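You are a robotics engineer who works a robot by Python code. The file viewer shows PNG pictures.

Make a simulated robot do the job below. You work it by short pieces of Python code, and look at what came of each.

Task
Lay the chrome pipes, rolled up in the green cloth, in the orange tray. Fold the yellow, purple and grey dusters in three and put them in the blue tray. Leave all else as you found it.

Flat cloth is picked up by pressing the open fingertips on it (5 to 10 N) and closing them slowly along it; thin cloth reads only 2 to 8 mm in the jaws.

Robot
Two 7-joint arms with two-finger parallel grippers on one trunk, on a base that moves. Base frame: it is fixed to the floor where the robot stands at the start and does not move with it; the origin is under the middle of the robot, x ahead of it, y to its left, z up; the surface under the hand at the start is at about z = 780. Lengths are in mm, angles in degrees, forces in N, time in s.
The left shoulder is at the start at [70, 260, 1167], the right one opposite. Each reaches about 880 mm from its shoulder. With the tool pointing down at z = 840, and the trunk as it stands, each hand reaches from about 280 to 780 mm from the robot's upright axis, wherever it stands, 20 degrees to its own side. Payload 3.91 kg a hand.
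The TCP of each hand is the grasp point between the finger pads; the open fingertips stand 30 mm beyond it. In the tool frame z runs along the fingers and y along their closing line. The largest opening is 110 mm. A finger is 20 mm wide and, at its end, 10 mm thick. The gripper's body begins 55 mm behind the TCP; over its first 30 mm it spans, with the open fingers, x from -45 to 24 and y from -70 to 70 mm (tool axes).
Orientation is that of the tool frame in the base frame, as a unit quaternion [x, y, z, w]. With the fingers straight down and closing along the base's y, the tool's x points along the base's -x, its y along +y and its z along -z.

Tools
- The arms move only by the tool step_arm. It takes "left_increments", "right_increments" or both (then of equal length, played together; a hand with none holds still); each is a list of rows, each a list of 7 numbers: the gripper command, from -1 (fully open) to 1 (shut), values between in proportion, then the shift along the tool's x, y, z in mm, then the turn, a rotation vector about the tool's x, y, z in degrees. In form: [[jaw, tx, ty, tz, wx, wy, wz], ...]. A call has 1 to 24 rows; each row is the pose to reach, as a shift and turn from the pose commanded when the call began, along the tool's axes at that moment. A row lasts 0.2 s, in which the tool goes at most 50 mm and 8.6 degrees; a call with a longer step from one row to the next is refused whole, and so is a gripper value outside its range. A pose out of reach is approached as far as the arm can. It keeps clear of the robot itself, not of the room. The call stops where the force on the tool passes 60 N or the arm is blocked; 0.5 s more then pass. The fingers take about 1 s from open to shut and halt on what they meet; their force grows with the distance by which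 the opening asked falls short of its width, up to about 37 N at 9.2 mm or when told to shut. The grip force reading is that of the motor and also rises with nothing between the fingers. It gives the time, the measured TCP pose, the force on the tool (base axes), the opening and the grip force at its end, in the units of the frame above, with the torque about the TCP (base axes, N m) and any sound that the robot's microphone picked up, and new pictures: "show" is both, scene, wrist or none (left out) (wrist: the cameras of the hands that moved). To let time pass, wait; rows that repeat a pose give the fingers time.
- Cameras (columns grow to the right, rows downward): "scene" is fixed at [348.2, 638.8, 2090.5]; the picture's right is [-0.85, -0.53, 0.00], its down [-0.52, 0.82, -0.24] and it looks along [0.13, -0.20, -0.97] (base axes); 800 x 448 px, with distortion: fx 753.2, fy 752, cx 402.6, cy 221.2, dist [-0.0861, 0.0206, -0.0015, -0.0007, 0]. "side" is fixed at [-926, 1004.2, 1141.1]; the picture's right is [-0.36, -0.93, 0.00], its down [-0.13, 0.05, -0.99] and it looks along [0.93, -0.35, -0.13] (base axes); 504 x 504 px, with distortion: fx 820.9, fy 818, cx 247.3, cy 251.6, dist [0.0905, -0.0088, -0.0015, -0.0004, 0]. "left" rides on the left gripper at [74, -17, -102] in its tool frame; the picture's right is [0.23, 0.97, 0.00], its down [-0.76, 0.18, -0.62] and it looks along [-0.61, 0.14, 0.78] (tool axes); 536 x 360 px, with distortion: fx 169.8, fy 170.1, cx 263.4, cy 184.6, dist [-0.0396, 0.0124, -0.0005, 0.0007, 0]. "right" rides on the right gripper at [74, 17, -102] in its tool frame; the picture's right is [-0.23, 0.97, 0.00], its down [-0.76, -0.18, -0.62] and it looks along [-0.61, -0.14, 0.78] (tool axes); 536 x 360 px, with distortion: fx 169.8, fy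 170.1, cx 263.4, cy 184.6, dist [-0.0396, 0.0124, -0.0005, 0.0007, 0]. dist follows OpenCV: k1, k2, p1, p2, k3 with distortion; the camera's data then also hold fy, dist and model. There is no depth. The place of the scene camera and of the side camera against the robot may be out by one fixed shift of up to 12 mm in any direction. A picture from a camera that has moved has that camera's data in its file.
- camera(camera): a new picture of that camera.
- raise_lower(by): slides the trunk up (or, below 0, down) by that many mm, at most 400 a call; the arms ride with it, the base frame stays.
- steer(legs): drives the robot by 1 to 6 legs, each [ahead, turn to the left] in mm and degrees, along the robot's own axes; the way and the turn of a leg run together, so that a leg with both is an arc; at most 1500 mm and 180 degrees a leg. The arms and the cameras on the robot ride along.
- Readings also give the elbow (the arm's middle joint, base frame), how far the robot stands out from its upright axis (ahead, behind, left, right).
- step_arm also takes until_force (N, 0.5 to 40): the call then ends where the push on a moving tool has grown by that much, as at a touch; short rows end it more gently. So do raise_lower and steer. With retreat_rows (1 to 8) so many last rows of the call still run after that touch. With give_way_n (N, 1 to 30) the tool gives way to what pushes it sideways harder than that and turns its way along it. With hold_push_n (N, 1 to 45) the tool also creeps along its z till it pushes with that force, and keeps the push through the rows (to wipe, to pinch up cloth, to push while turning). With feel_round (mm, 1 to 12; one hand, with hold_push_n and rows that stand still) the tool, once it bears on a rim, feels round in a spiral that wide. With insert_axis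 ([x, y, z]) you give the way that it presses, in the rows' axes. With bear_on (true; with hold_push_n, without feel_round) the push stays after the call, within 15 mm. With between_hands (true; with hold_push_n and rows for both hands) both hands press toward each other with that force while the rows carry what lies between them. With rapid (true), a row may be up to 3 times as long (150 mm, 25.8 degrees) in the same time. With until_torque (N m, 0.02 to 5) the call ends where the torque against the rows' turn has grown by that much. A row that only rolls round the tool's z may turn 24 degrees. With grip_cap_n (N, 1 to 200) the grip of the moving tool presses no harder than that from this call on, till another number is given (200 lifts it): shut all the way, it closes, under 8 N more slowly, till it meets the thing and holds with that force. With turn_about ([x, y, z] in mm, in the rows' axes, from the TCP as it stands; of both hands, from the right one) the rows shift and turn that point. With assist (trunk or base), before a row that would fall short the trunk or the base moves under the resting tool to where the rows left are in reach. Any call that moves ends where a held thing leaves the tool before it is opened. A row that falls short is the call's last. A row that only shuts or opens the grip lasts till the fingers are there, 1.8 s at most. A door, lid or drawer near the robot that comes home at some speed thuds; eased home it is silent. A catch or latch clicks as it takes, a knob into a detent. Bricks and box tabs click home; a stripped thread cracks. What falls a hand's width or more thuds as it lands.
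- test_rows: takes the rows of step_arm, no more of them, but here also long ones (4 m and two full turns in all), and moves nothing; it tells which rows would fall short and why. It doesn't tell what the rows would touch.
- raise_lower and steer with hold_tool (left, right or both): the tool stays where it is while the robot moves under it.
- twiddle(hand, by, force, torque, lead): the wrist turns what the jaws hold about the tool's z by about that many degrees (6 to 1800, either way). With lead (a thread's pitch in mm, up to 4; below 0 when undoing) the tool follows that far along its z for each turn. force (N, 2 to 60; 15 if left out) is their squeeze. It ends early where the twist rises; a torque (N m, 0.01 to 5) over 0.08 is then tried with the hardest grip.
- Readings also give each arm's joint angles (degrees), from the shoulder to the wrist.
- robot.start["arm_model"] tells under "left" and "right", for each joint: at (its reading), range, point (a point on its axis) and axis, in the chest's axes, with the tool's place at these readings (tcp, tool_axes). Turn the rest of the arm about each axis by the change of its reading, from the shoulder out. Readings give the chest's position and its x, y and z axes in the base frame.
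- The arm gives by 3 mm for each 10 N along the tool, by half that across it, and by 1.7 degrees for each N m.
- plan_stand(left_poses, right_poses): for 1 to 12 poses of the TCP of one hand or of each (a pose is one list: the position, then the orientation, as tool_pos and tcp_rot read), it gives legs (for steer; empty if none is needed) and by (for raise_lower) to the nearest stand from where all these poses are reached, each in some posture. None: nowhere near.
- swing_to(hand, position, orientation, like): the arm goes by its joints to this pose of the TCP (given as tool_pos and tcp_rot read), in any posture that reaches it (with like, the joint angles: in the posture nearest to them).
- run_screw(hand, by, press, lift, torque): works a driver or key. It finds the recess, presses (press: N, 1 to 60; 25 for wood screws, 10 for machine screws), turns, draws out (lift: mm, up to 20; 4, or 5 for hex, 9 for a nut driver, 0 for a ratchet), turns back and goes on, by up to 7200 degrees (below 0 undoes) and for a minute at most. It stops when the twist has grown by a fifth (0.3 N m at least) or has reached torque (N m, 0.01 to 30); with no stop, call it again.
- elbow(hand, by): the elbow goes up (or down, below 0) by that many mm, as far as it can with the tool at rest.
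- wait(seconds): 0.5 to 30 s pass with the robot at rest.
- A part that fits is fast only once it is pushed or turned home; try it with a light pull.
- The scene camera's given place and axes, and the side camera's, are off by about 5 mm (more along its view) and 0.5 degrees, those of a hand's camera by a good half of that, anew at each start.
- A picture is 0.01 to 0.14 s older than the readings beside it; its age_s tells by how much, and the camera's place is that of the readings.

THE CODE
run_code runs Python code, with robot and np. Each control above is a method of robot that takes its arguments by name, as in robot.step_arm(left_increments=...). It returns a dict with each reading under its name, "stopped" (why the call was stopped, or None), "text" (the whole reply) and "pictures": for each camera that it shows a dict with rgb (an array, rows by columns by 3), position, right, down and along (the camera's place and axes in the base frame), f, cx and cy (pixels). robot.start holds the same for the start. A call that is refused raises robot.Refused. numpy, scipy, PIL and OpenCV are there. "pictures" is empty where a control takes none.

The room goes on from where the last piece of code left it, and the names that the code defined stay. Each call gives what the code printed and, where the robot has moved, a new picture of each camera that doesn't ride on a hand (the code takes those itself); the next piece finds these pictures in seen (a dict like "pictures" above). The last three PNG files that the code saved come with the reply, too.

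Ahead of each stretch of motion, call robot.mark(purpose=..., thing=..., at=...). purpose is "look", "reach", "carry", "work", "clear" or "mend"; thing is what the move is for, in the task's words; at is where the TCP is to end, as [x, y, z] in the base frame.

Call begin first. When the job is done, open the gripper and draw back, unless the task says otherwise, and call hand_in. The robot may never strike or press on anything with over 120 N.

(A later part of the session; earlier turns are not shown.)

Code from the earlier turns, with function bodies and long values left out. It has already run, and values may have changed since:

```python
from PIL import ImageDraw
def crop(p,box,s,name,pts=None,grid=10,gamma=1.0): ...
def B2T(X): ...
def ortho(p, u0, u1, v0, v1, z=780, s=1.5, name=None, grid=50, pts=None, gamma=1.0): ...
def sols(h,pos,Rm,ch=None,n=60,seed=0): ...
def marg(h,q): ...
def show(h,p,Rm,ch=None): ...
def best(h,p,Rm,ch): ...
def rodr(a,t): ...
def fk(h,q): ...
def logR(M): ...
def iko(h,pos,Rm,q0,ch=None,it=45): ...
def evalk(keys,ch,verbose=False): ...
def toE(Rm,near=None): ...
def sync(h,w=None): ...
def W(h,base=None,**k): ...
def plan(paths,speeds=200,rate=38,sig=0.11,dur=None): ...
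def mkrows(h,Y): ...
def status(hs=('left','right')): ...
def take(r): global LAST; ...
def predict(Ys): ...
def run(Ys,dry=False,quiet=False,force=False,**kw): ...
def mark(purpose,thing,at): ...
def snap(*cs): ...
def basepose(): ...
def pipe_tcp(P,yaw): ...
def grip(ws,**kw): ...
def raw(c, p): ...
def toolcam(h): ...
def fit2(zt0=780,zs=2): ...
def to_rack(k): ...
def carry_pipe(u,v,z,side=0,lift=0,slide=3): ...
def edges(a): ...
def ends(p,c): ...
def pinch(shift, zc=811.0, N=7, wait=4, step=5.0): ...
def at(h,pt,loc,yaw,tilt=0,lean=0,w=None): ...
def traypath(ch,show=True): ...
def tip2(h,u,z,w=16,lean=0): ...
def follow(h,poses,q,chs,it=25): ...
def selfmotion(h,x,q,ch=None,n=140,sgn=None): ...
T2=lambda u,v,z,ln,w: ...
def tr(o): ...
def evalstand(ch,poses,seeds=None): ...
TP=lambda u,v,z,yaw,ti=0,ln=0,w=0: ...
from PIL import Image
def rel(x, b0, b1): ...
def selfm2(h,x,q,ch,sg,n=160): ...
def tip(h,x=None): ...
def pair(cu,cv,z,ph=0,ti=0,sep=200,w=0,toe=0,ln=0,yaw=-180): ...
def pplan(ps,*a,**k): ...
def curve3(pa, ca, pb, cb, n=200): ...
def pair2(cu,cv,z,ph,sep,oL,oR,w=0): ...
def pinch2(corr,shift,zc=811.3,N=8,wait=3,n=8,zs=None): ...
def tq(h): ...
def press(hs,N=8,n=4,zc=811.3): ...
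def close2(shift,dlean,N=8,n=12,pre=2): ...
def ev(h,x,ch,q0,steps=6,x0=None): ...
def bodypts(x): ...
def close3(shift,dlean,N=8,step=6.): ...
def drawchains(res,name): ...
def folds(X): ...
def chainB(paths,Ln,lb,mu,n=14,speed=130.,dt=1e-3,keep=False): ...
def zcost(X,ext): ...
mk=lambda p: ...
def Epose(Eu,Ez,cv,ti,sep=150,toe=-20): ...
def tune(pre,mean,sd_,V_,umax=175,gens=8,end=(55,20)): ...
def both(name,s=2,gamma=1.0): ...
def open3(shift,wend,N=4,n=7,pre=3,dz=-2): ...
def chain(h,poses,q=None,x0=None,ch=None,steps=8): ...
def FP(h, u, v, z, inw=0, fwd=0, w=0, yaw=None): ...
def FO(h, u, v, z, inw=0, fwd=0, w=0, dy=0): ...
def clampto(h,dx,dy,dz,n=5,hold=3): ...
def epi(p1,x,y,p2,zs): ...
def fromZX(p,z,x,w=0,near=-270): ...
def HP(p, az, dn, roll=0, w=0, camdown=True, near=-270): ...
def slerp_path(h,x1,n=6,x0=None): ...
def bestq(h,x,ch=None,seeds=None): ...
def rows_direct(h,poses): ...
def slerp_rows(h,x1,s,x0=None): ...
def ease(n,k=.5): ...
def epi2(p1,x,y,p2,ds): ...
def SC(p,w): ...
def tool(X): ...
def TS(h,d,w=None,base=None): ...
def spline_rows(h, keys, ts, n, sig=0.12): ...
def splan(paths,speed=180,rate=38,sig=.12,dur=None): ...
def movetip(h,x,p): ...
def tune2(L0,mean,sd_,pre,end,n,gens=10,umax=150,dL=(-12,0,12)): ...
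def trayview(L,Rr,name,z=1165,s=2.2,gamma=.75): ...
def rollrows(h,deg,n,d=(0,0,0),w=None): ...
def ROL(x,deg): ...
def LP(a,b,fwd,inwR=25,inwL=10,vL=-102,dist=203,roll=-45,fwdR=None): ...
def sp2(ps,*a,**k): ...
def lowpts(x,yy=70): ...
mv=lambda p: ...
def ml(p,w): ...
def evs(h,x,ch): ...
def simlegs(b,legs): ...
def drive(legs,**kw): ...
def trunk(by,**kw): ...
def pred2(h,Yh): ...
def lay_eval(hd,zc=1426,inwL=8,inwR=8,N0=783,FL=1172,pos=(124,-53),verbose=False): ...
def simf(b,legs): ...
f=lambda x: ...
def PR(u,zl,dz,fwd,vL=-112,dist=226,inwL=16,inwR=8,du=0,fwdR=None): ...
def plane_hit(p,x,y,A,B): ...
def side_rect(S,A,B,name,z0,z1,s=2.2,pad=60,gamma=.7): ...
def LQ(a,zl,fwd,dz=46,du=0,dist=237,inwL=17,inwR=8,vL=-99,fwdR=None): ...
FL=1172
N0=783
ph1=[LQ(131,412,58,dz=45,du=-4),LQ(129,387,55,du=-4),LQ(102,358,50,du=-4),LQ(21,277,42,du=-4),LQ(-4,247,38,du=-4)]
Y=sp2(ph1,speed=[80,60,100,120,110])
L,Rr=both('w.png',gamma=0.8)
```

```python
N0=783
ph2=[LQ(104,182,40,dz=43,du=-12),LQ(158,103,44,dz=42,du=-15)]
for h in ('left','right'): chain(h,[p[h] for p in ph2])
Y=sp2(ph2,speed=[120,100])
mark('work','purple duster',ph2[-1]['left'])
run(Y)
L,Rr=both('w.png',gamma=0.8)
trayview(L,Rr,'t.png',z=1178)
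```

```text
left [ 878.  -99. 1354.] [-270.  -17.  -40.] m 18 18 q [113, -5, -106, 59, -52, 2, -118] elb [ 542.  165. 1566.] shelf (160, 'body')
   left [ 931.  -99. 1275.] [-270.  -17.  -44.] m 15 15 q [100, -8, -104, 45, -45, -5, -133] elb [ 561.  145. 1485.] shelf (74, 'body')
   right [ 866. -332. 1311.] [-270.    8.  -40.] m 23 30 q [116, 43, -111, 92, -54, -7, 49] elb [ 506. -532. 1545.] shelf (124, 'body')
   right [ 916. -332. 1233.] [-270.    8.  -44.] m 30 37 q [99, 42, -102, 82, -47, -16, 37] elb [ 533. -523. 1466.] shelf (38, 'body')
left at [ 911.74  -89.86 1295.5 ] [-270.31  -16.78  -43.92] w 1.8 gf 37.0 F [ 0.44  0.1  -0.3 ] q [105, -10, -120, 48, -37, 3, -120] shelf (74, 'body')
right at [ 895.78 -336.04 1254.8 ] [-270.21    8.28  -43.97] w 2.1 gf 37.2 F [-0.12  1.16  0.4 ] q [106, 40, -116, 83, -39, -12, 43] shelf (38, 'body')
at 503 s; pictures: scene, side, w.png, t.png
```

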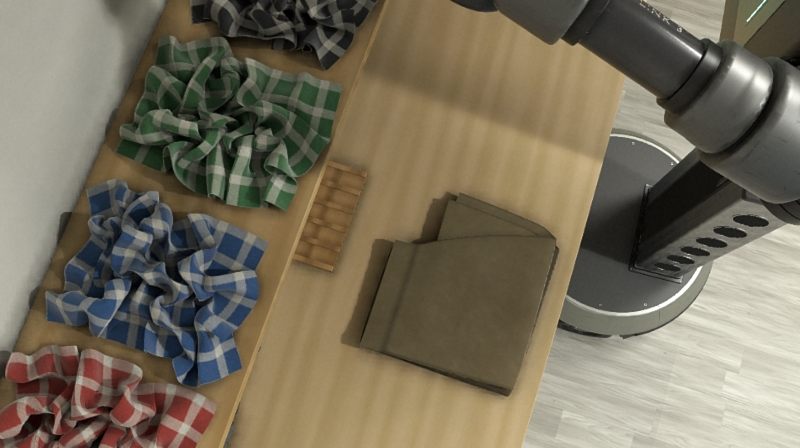

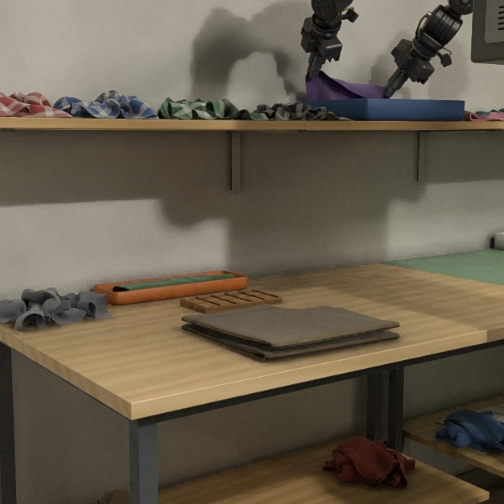

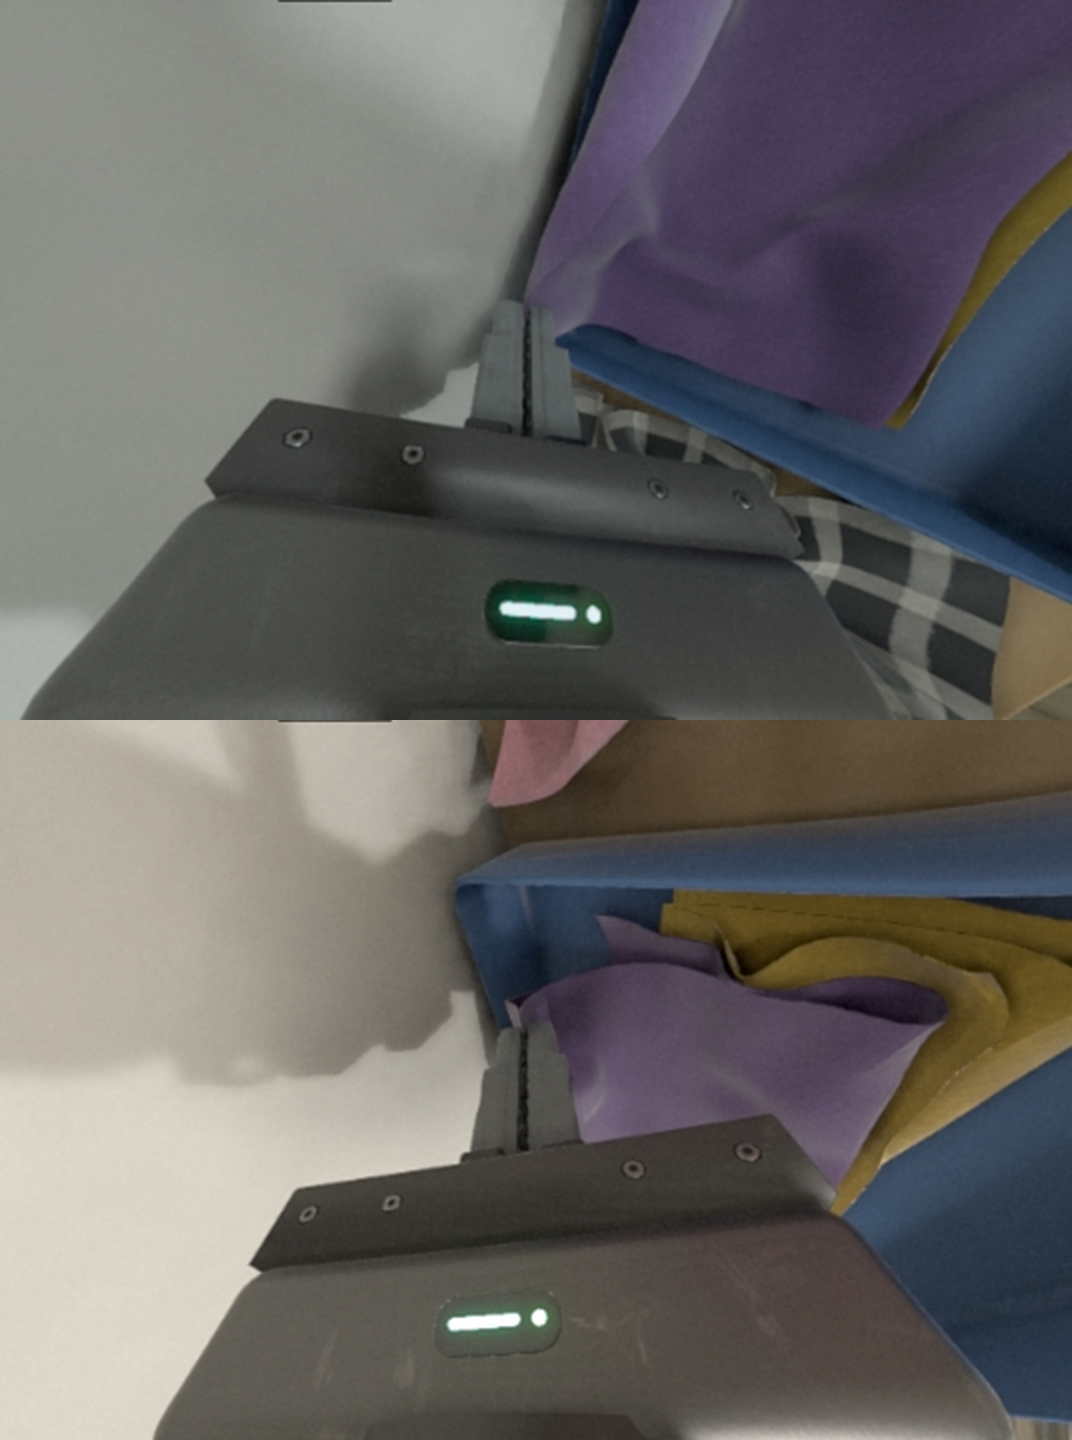

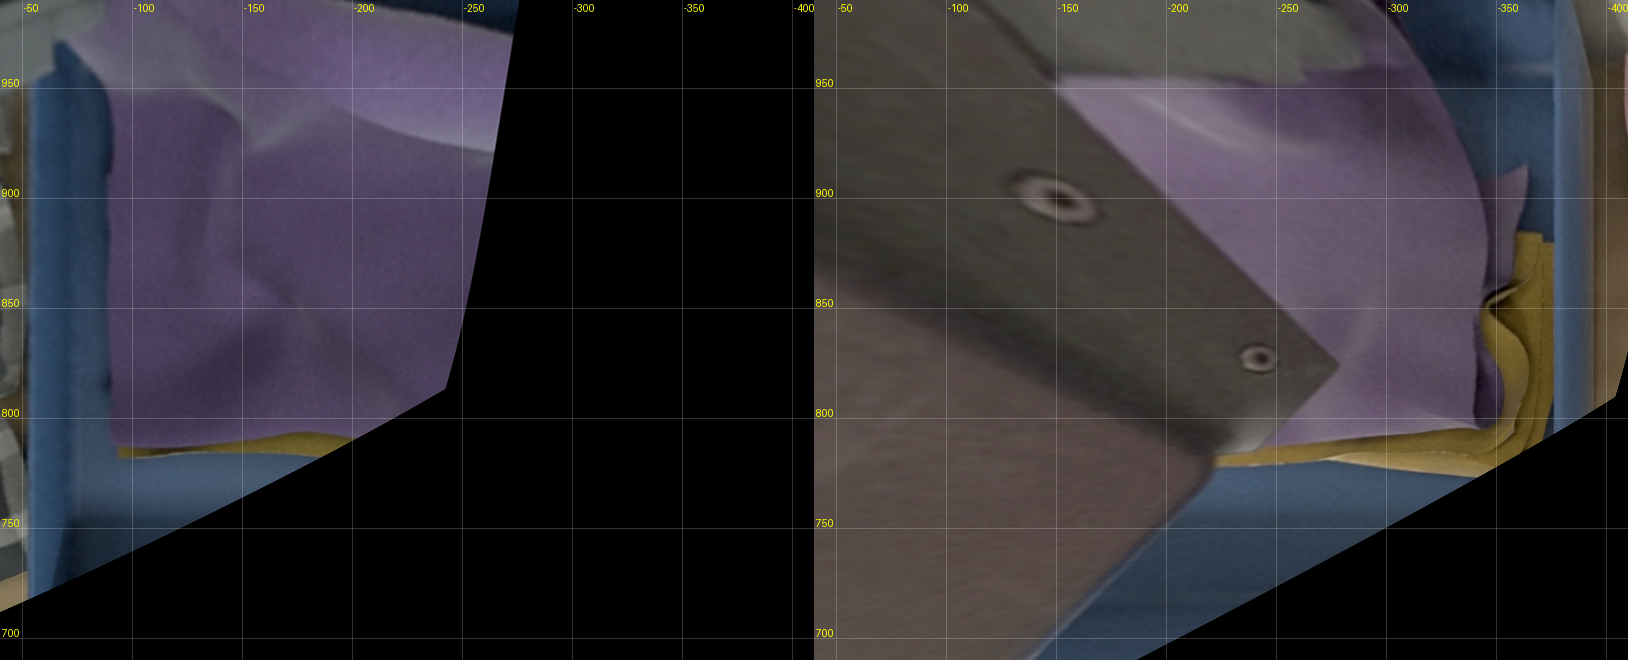

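```python
N0=787
def LX(al,ar,vL=-99,dist=237):
    xl=FO('left',N0+al[0]-14*np.sin(np.radians(al[2])),vL,FL+al[1],al[3],al[2]);tl=tip('left',xl)
    ur=N0+ar[0]-14*np.sin(np.radians(ar[2]));zr=FL+ar[1]
    return {'left':xl,'right':FO('right',ur,vL-np.sqrt(dist**2-(ur-tl[0])**2-(zr-tl[2])**2),zr,ar[3],ar[2])}
ph3=[LX((104,92,34,15),(108,54,28,6)),LX((50,56,23,13),(80,40,12,3)),LX((23,27,18,11),(66,25,1,0))]
for h in ('left','right'): chain(h,[p[h] for p in ph3])
Y=sp2(ph3,speed=[100,90,60])
print([round(np.linalg.norm(tip('left',a)-tip('right',b))) for a,b in zip(Y['left'],Y['right'])])
run(Y,dry=True)
```

```text
left [ 883.  -99. 1264.] [-270.  -15.  -34.] m 14 14 q [104, -9, -106, 50, -53, 2, -123] elb [ 556.  143. 1508.] shelf (82, 'body')
   left [ 832.  -99. 1228.] [-270.  -13.  -23.] m 13 13 q [106, -10, -111, 55, -56, 11, -114] elb [ 554.  138. 1515.] shelf (64, 'body')
   left [ 806.  -99. 1199.] [-270.  -11.  -18.] m 12 12 q [105, -11, -113, 57, -58, 14, -111] elb [ 554.  131. 1508.] shelf (43, 'body')
   right [ 888. -333. 1226.] [-270.    6.  -28.] m 28 28 q [108, 34, -114, 74, -56, 3, 44] elb [ 548. -482. 1513.] shelf (59, 'body')
   right [ 864. -333. 1212.] [-270.    3.  -12.] m 20 20 q [109, 23, -124, 59, -64, 23, 42] elb [ 571. -418. 1527.] shelf (68, 'body')
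   right [ 853. -331. 1197.] [-270.    0.   -1.] m 8 8 q [105, 10, -139, 37, -71, 45, 32] elb [ 592. -336. 1500.] shelf (63, 'body')
[237, 237, 237, 237, 236, 237, 237, 237, 237, 237, 237]
 predict left 11 rows; shelf (43, 'body') (43, 'body') margin 12 end q [ 105.  -11. -113.   56.  -58.   14. -111.]
 predict right 11 rows; shelf (41, 'body') (41, 'body') margin 8 end q [ 105.   10. -139.   37.  -71.   45.   32.]
  every row is in reach
at 503 s; pictures: scene, side
```

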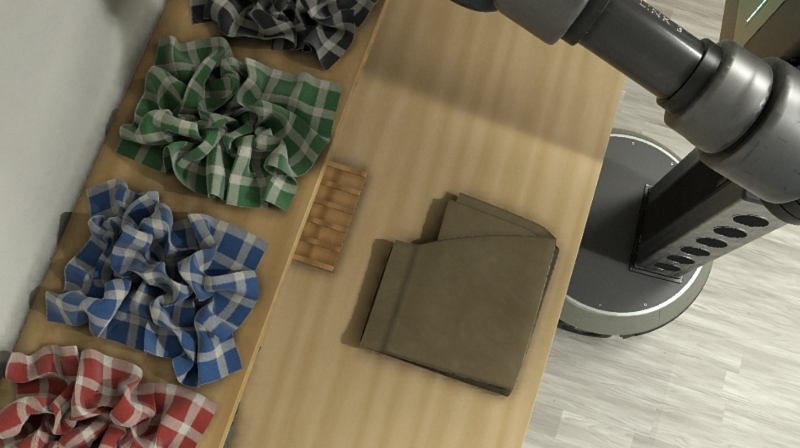

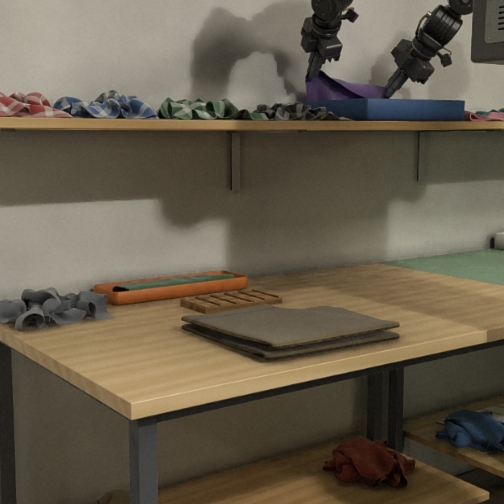

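```python
print([lowpts(p[h]) for p in ph3 for h in p])
mark('work','purple duster',ph3[-1]['left'])
run(Y)
L,Rr=both('w.png',gamma=0.8)
trayview(L,Rr,'t.png',z=1183)
```

```text
[array([ 786.,  -34., 1283.]), array([ 788., -366., 1266.]), array([ 739.,  -36., 1268.]), array([ 778., -362., 1279.]), array([ 716.,  -39., 1249.]), array([ 781., -286., 1281.])]
left at [ 796.5   -93.04 1227.  ] [-270.02  -10.99  -18.1 ] w 1.8 gf 36.9 F [0.41 0.   0.  ] q [106, -11, -116, 58, -56, 15, -109] shelf (42, 'body')
right at [ 851.97 -331.58 1227.8 ] [-269.94   -0.07   -1.22] w 2.1 gf 36.8 F [0.41 0.41 0.  ] q [104, 10, -136, 35, -74, 43, 29] shelf (64, 'body')
at 505 s; pictures: scene, side, w.png, t.png
```

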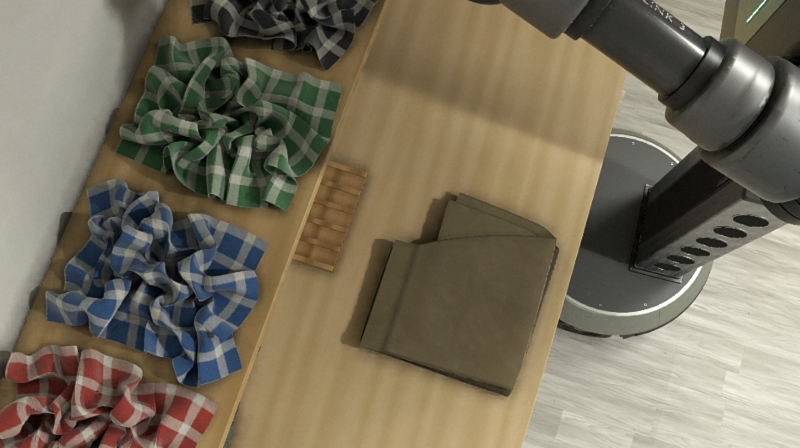

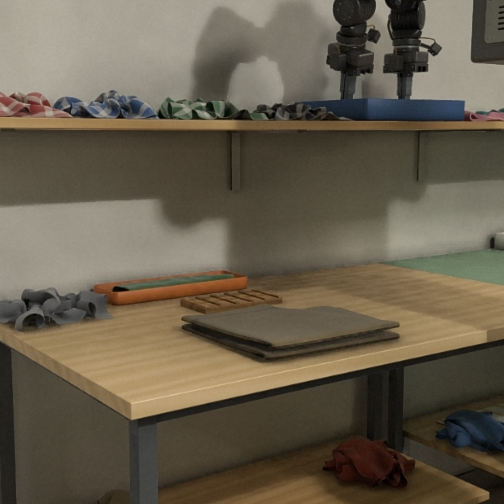

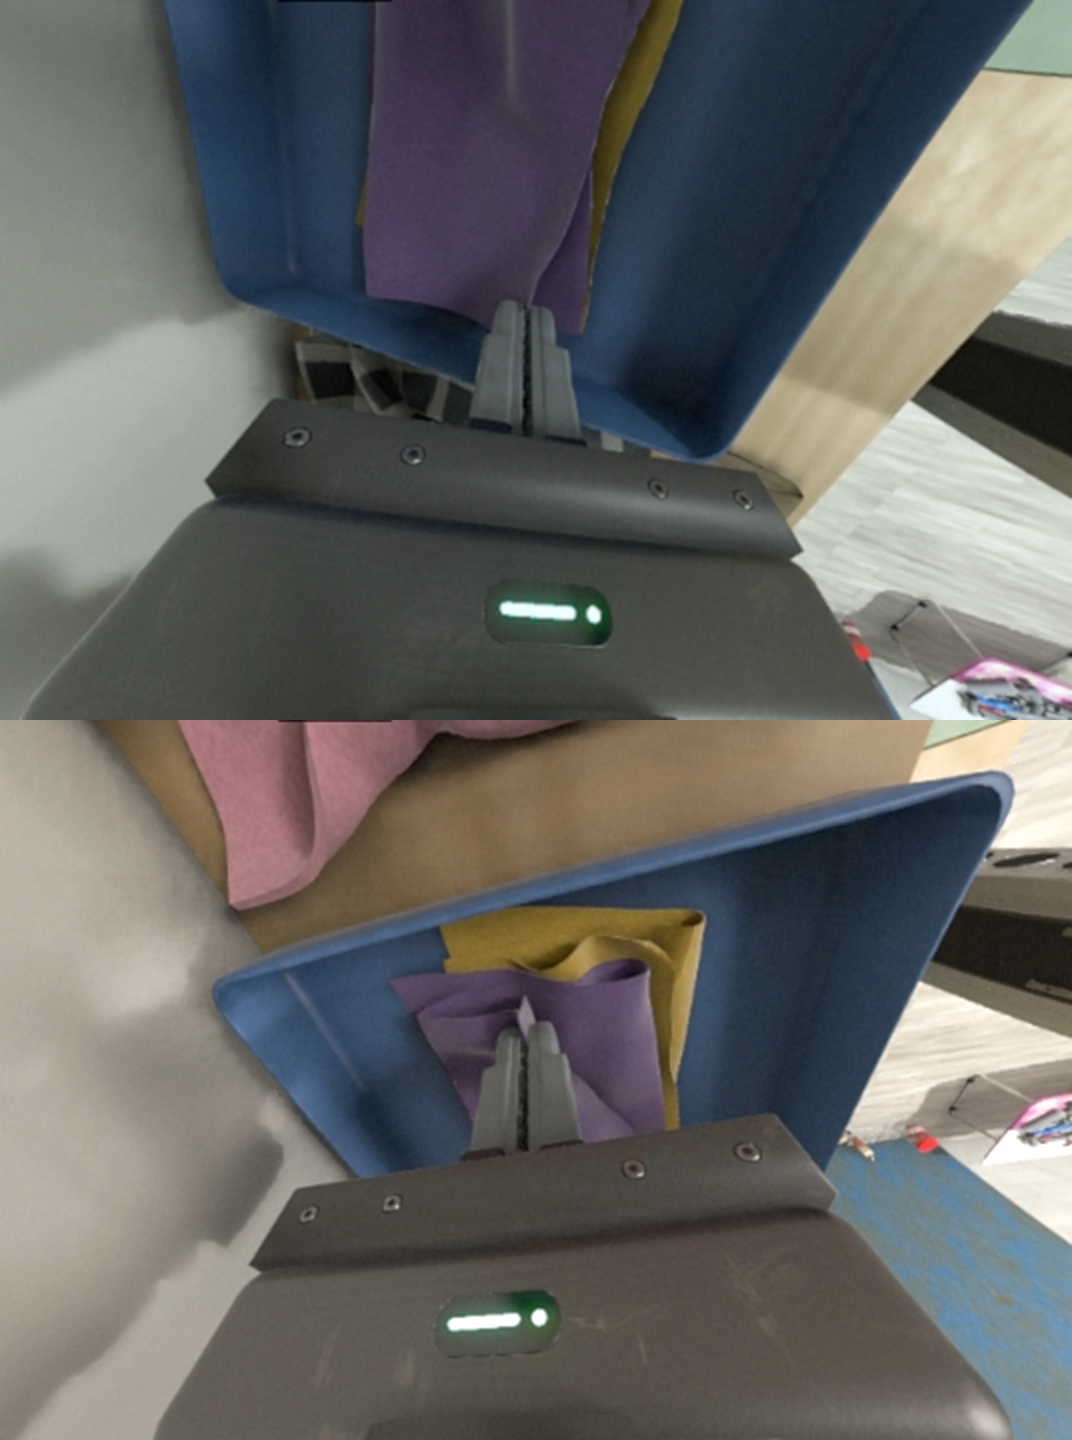

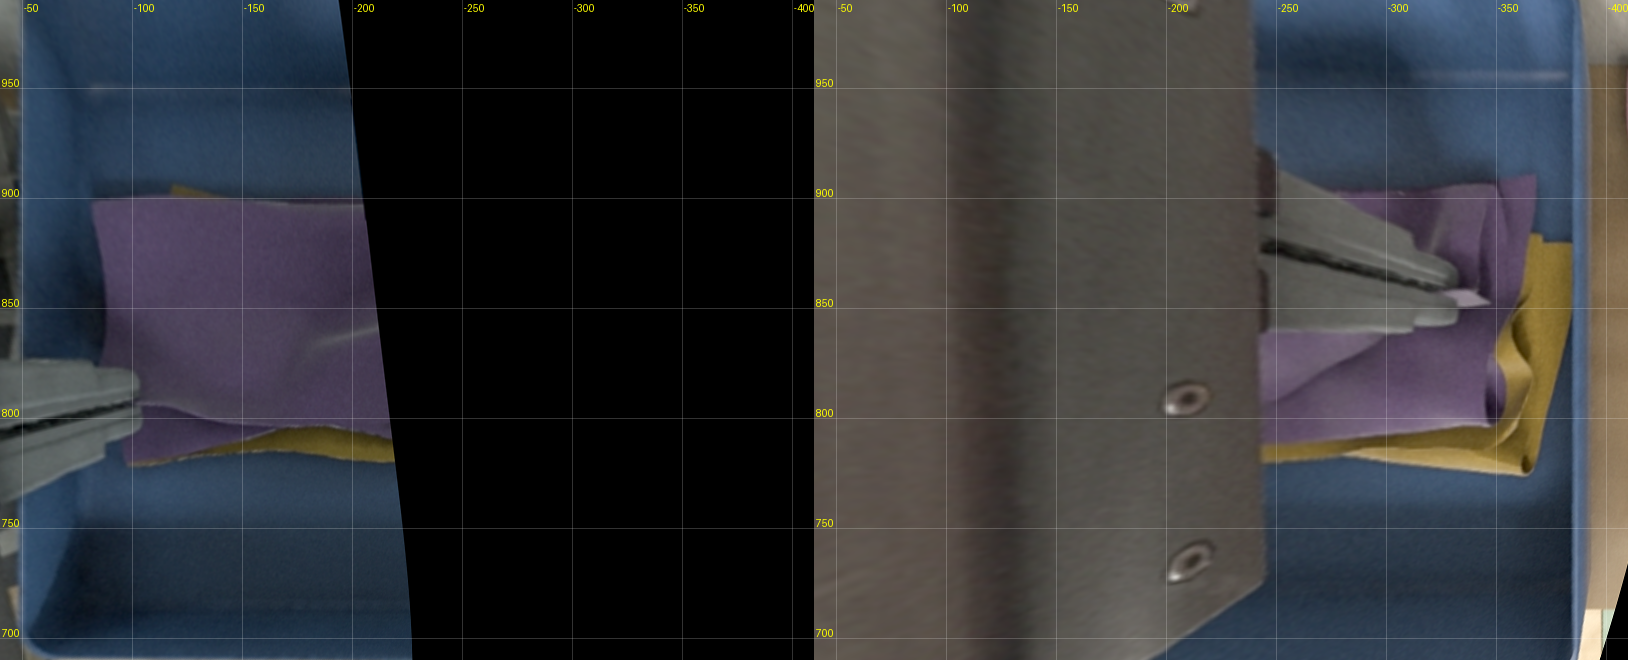

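```python
crop(Rr,(190,100,360,220),7,'c.png',gamma=.7)
print(tq('right'),tq('left'))
```

```text
(array([-0.06,  0.01,  0.01]), array([0.4, 0.4, 0. ])) (array([-0.02,  0.04, -0.01]), array([0.4, 0. , 0. ]))
at 505 s; pictures: c.png
```

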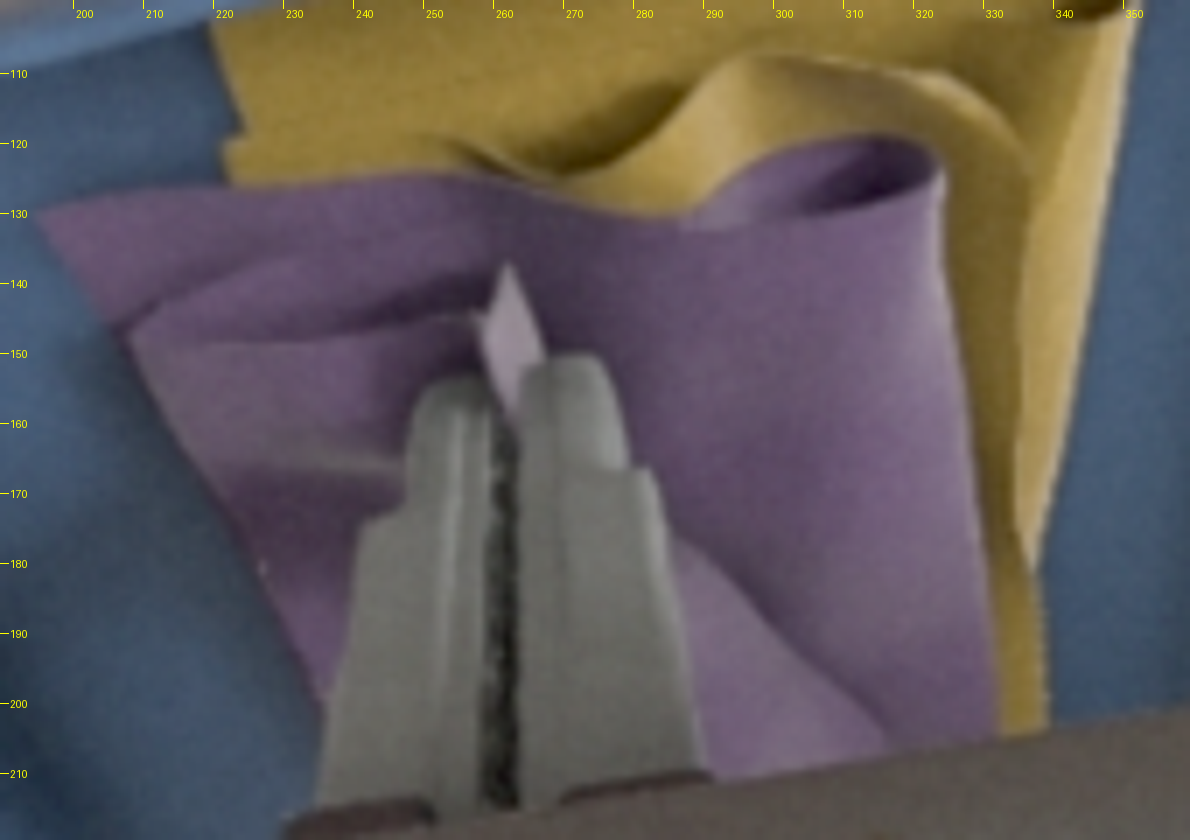

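```python
pts=[(850,1193),(849,1188),(850,1184),(851.5,1180),(853,1176),(853.5,1173),(853.5,1170),(853.5,1167)]
Y={'right':np.array([FO('right',u,-331.5,z,0,0.5) for u,z in pts])}
mark('work','purple duster',Y['right'][-2])
run(Y,until_force=3.0)
print(tip('right'),tq('right'))
L,Rr=both('w.png',gamma=0.8)
```

```text
STOPPED stopped in row 5 (right hand): the force on the tool changed by as much as was asked; the commanded pose now lies on the row's line, as far along as the tool got
right at [ 850.39 -331.7  1214.9 ] [-270.01   -0.06   -0.48] w 2.1 gf 37.1 F [0.02 0.1  0.3 ] q [103, 10, -136, 35, -73, 42, 29] shelf (52, 'body')
[ 850.64 -331.73 1184.9 ] (array([-0.03, -0.02,  0.  ]), array([0. , 0.1, 0.3]))
at 507 s; pictures: scene, side, w.png
```

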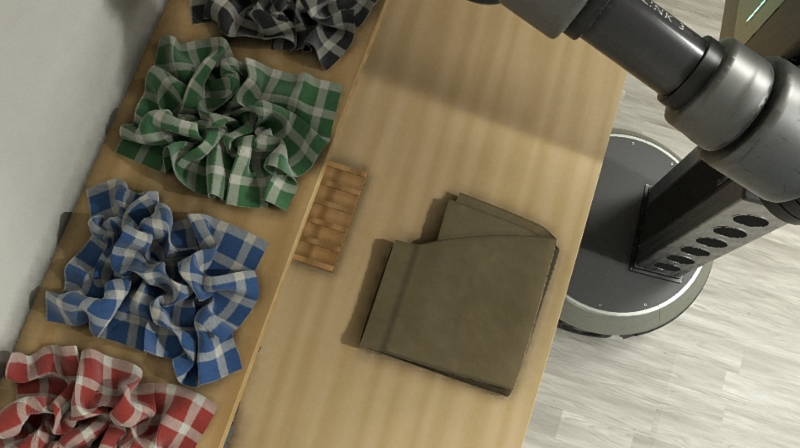

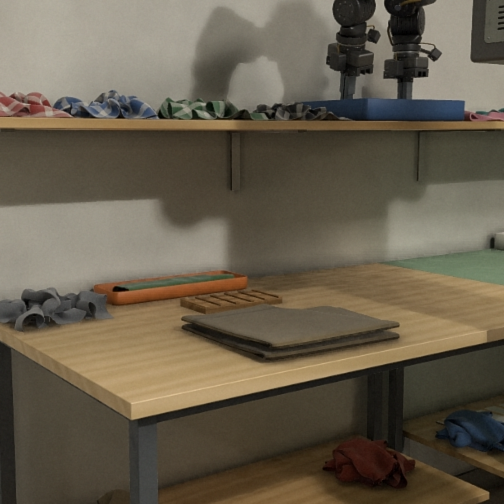

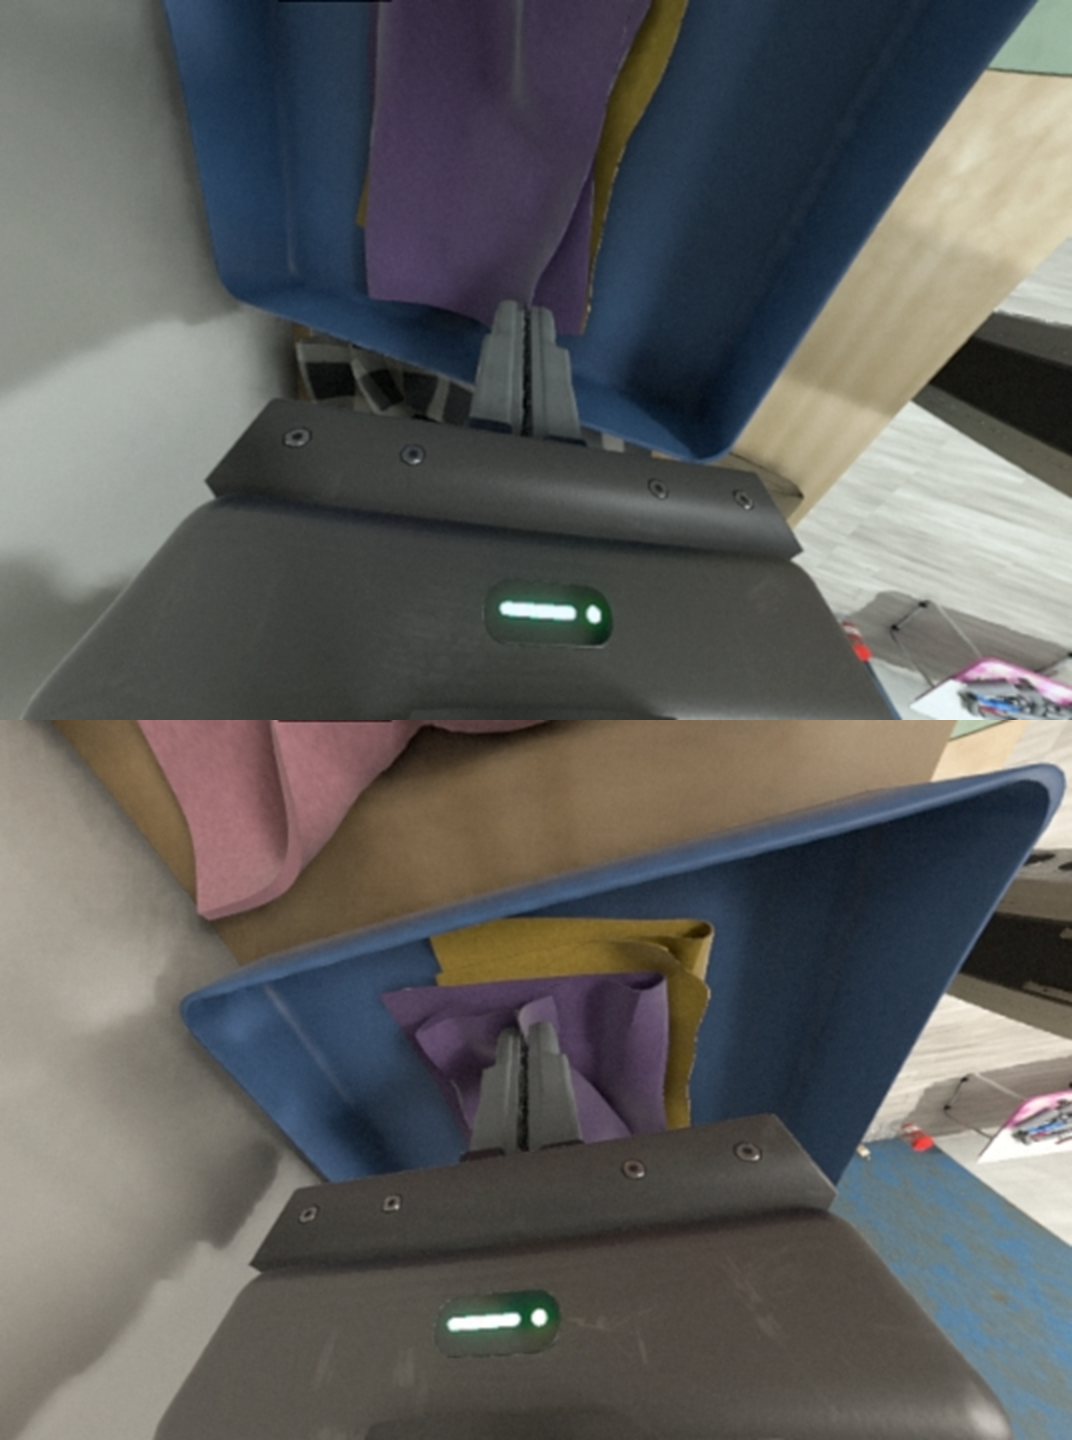

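```python
r=open3({'right':(-23,0)},{'right':48},N=4,n=7,pre=3,dz=-2.5)
print(tip('right'))
L,Rr=both('w.png',gamma=0.8)
trayview(L,Rr,'t.png',z=1183)
```

```text
right at [ 826.91 -331.24 1203.8 ] [-269.94   -0.24   -0.62] w 47.8 gf 0.0 F [0.48 0.29 1.1 ] q [104, 18, -125, 50, -74, 29, 35] shelf (41, 'body')
t 509.5 [(array([-0.  ,  0.04,  0.  ]), array([0.5, 0.3, 1.1]))]
[ 827.24 -331.37 1173.8 ]
at 510 s; pictures: scene, side, w.png, t.png
```

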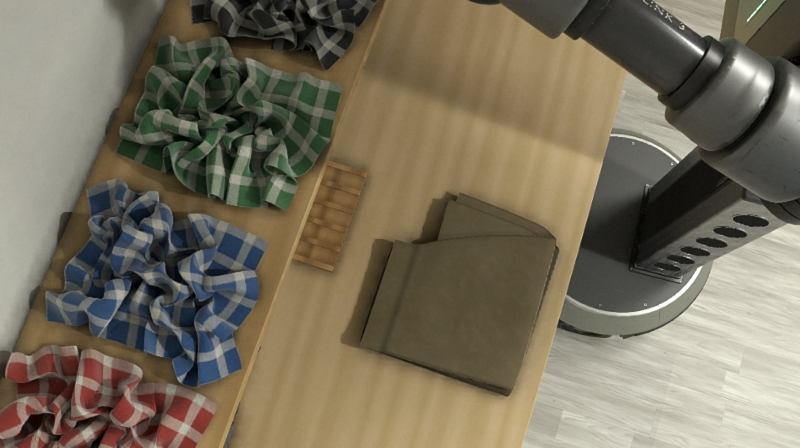

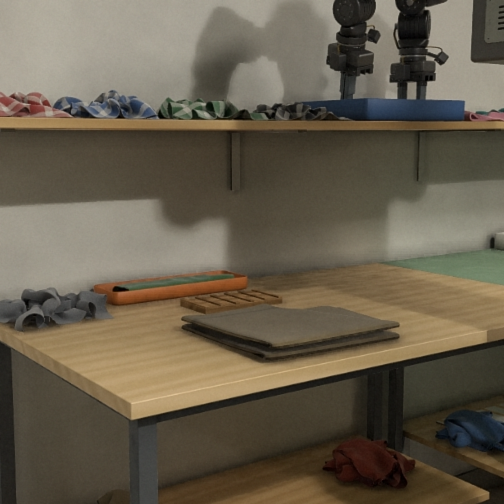

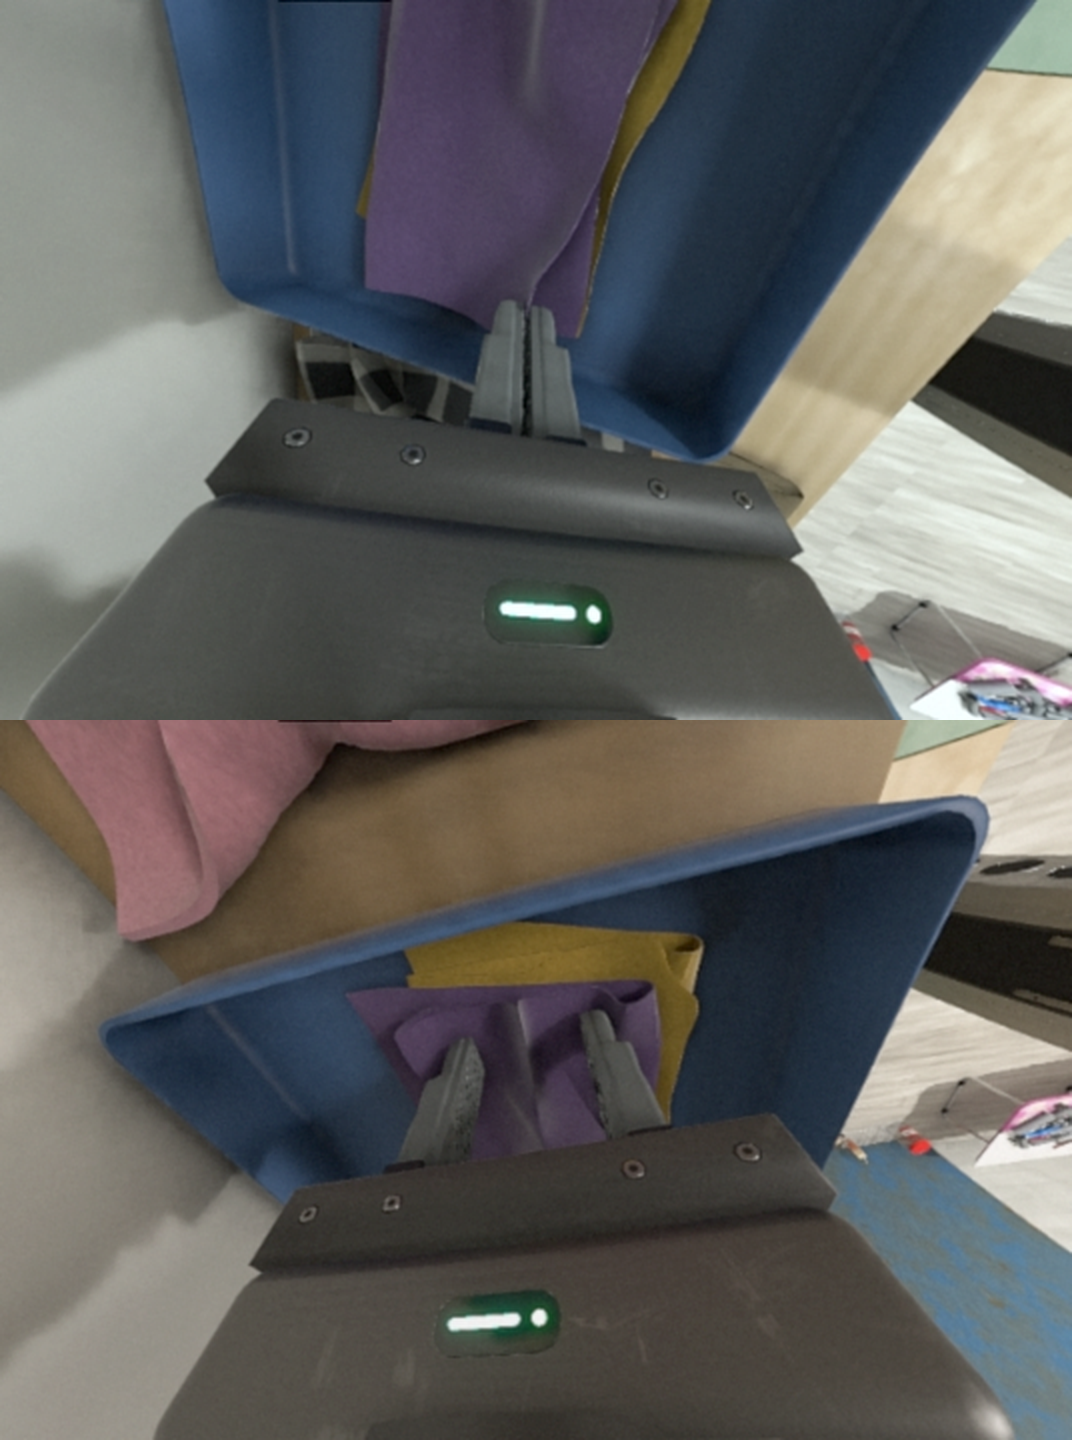

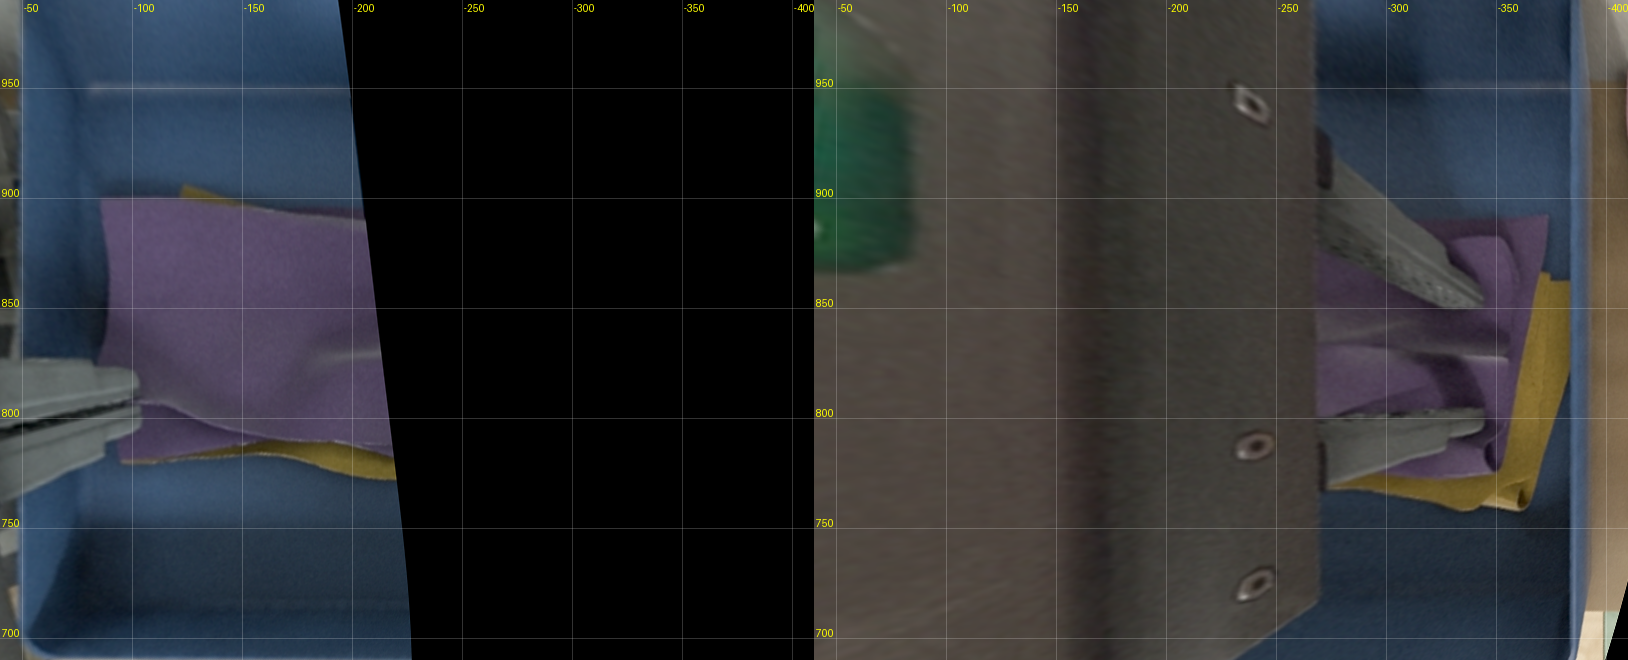

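```python
crop(Rr,(160,100,360,220),6,'c.png',gamma=.7)
ortho(Rr,740,910,-400,-260,z=1176,s=6,name='o.png',gamma=.7,grid=10)
```

```text
at 510 s; pictures: c.png, o.png
```

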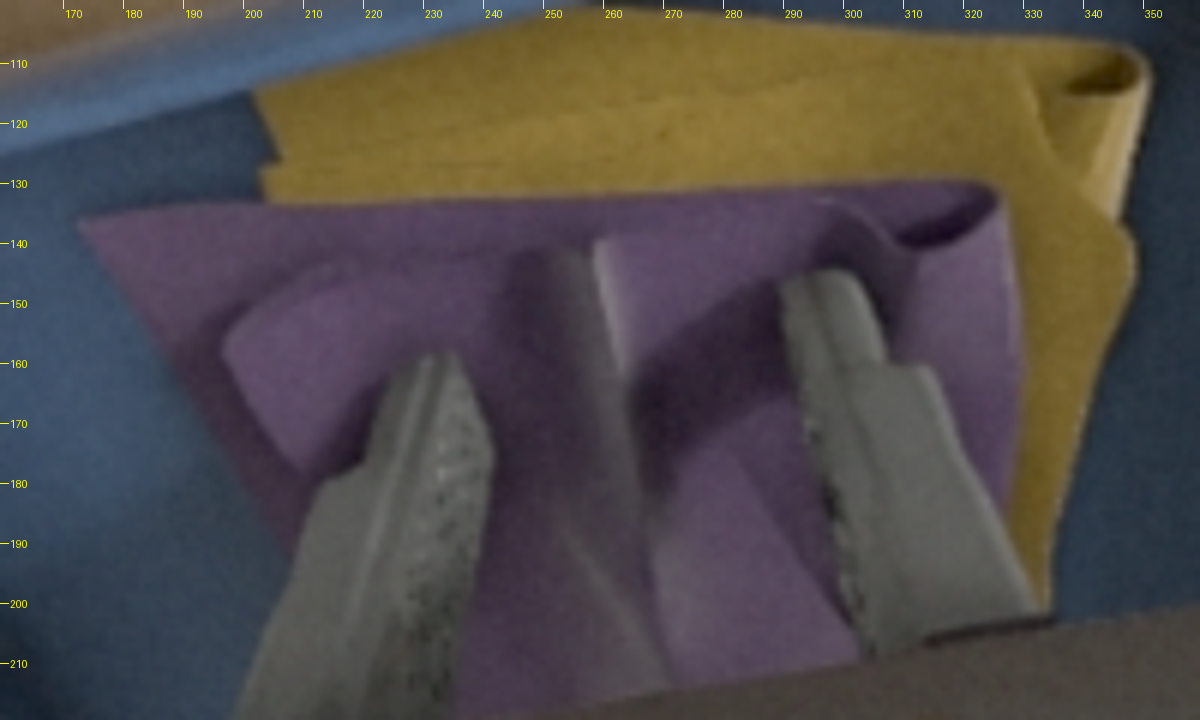

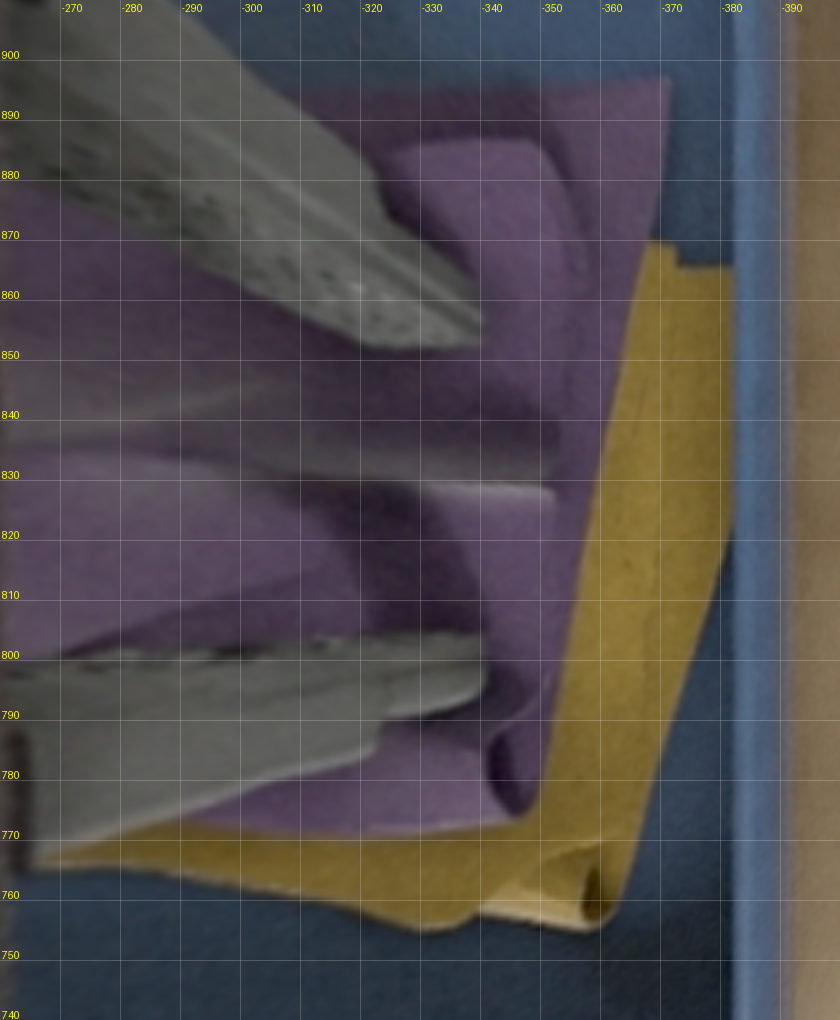

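```python
def avg(c,n=8):
    ps=[snap(c)[0] for i in range(n)];p=dict(ps[-1]);p['f32']=np.mean([q['rgb'].astype(float) for q in ps],0);p['rgb']=p['f32'].round().astype(np.uint8);return p
def enh(p,box,s,name,lo=None,hi=None):
    x0,y0,x1,y1=box;a=p['f32'][y0:y1,x0:x1];g=a.mean(2);lo=np.percentile(g,1) if lo is None else lo;hi=np.percentile(g,95) if hi is None else hi
    a=np.clip((a-lo)/(hi-lo),0,1)**.85*255;im=Image.fromarray(a.astype(np.uint8)).resize(((x1-x0)*s,(y1-y0)*s),Image.BICUBIC);d=ImageDraw.Draw(im)
    for x in range((x0//10+1)*10,x1,10): X=(x-x0+.5)*s;d.line([X,0,X,8],fill=(255,255,0));d.text((X+2,8),str(x),fill=(255,255,0))
    for y in range((y0//10+1)*10,y1,10): Y_=(y-y0+.5)*s;d.line([0,Y_,8,Y_],fill=(255,255,0));d.text((10,Y_-5),str(y),fill=(255,255,0))
    im.save(name)
Ra=avg('right');enh(Ra,(225,120,340,220),10,'c.png',lo=15,hi=85)
```

```text
at 510 s; pictures: c.png
```

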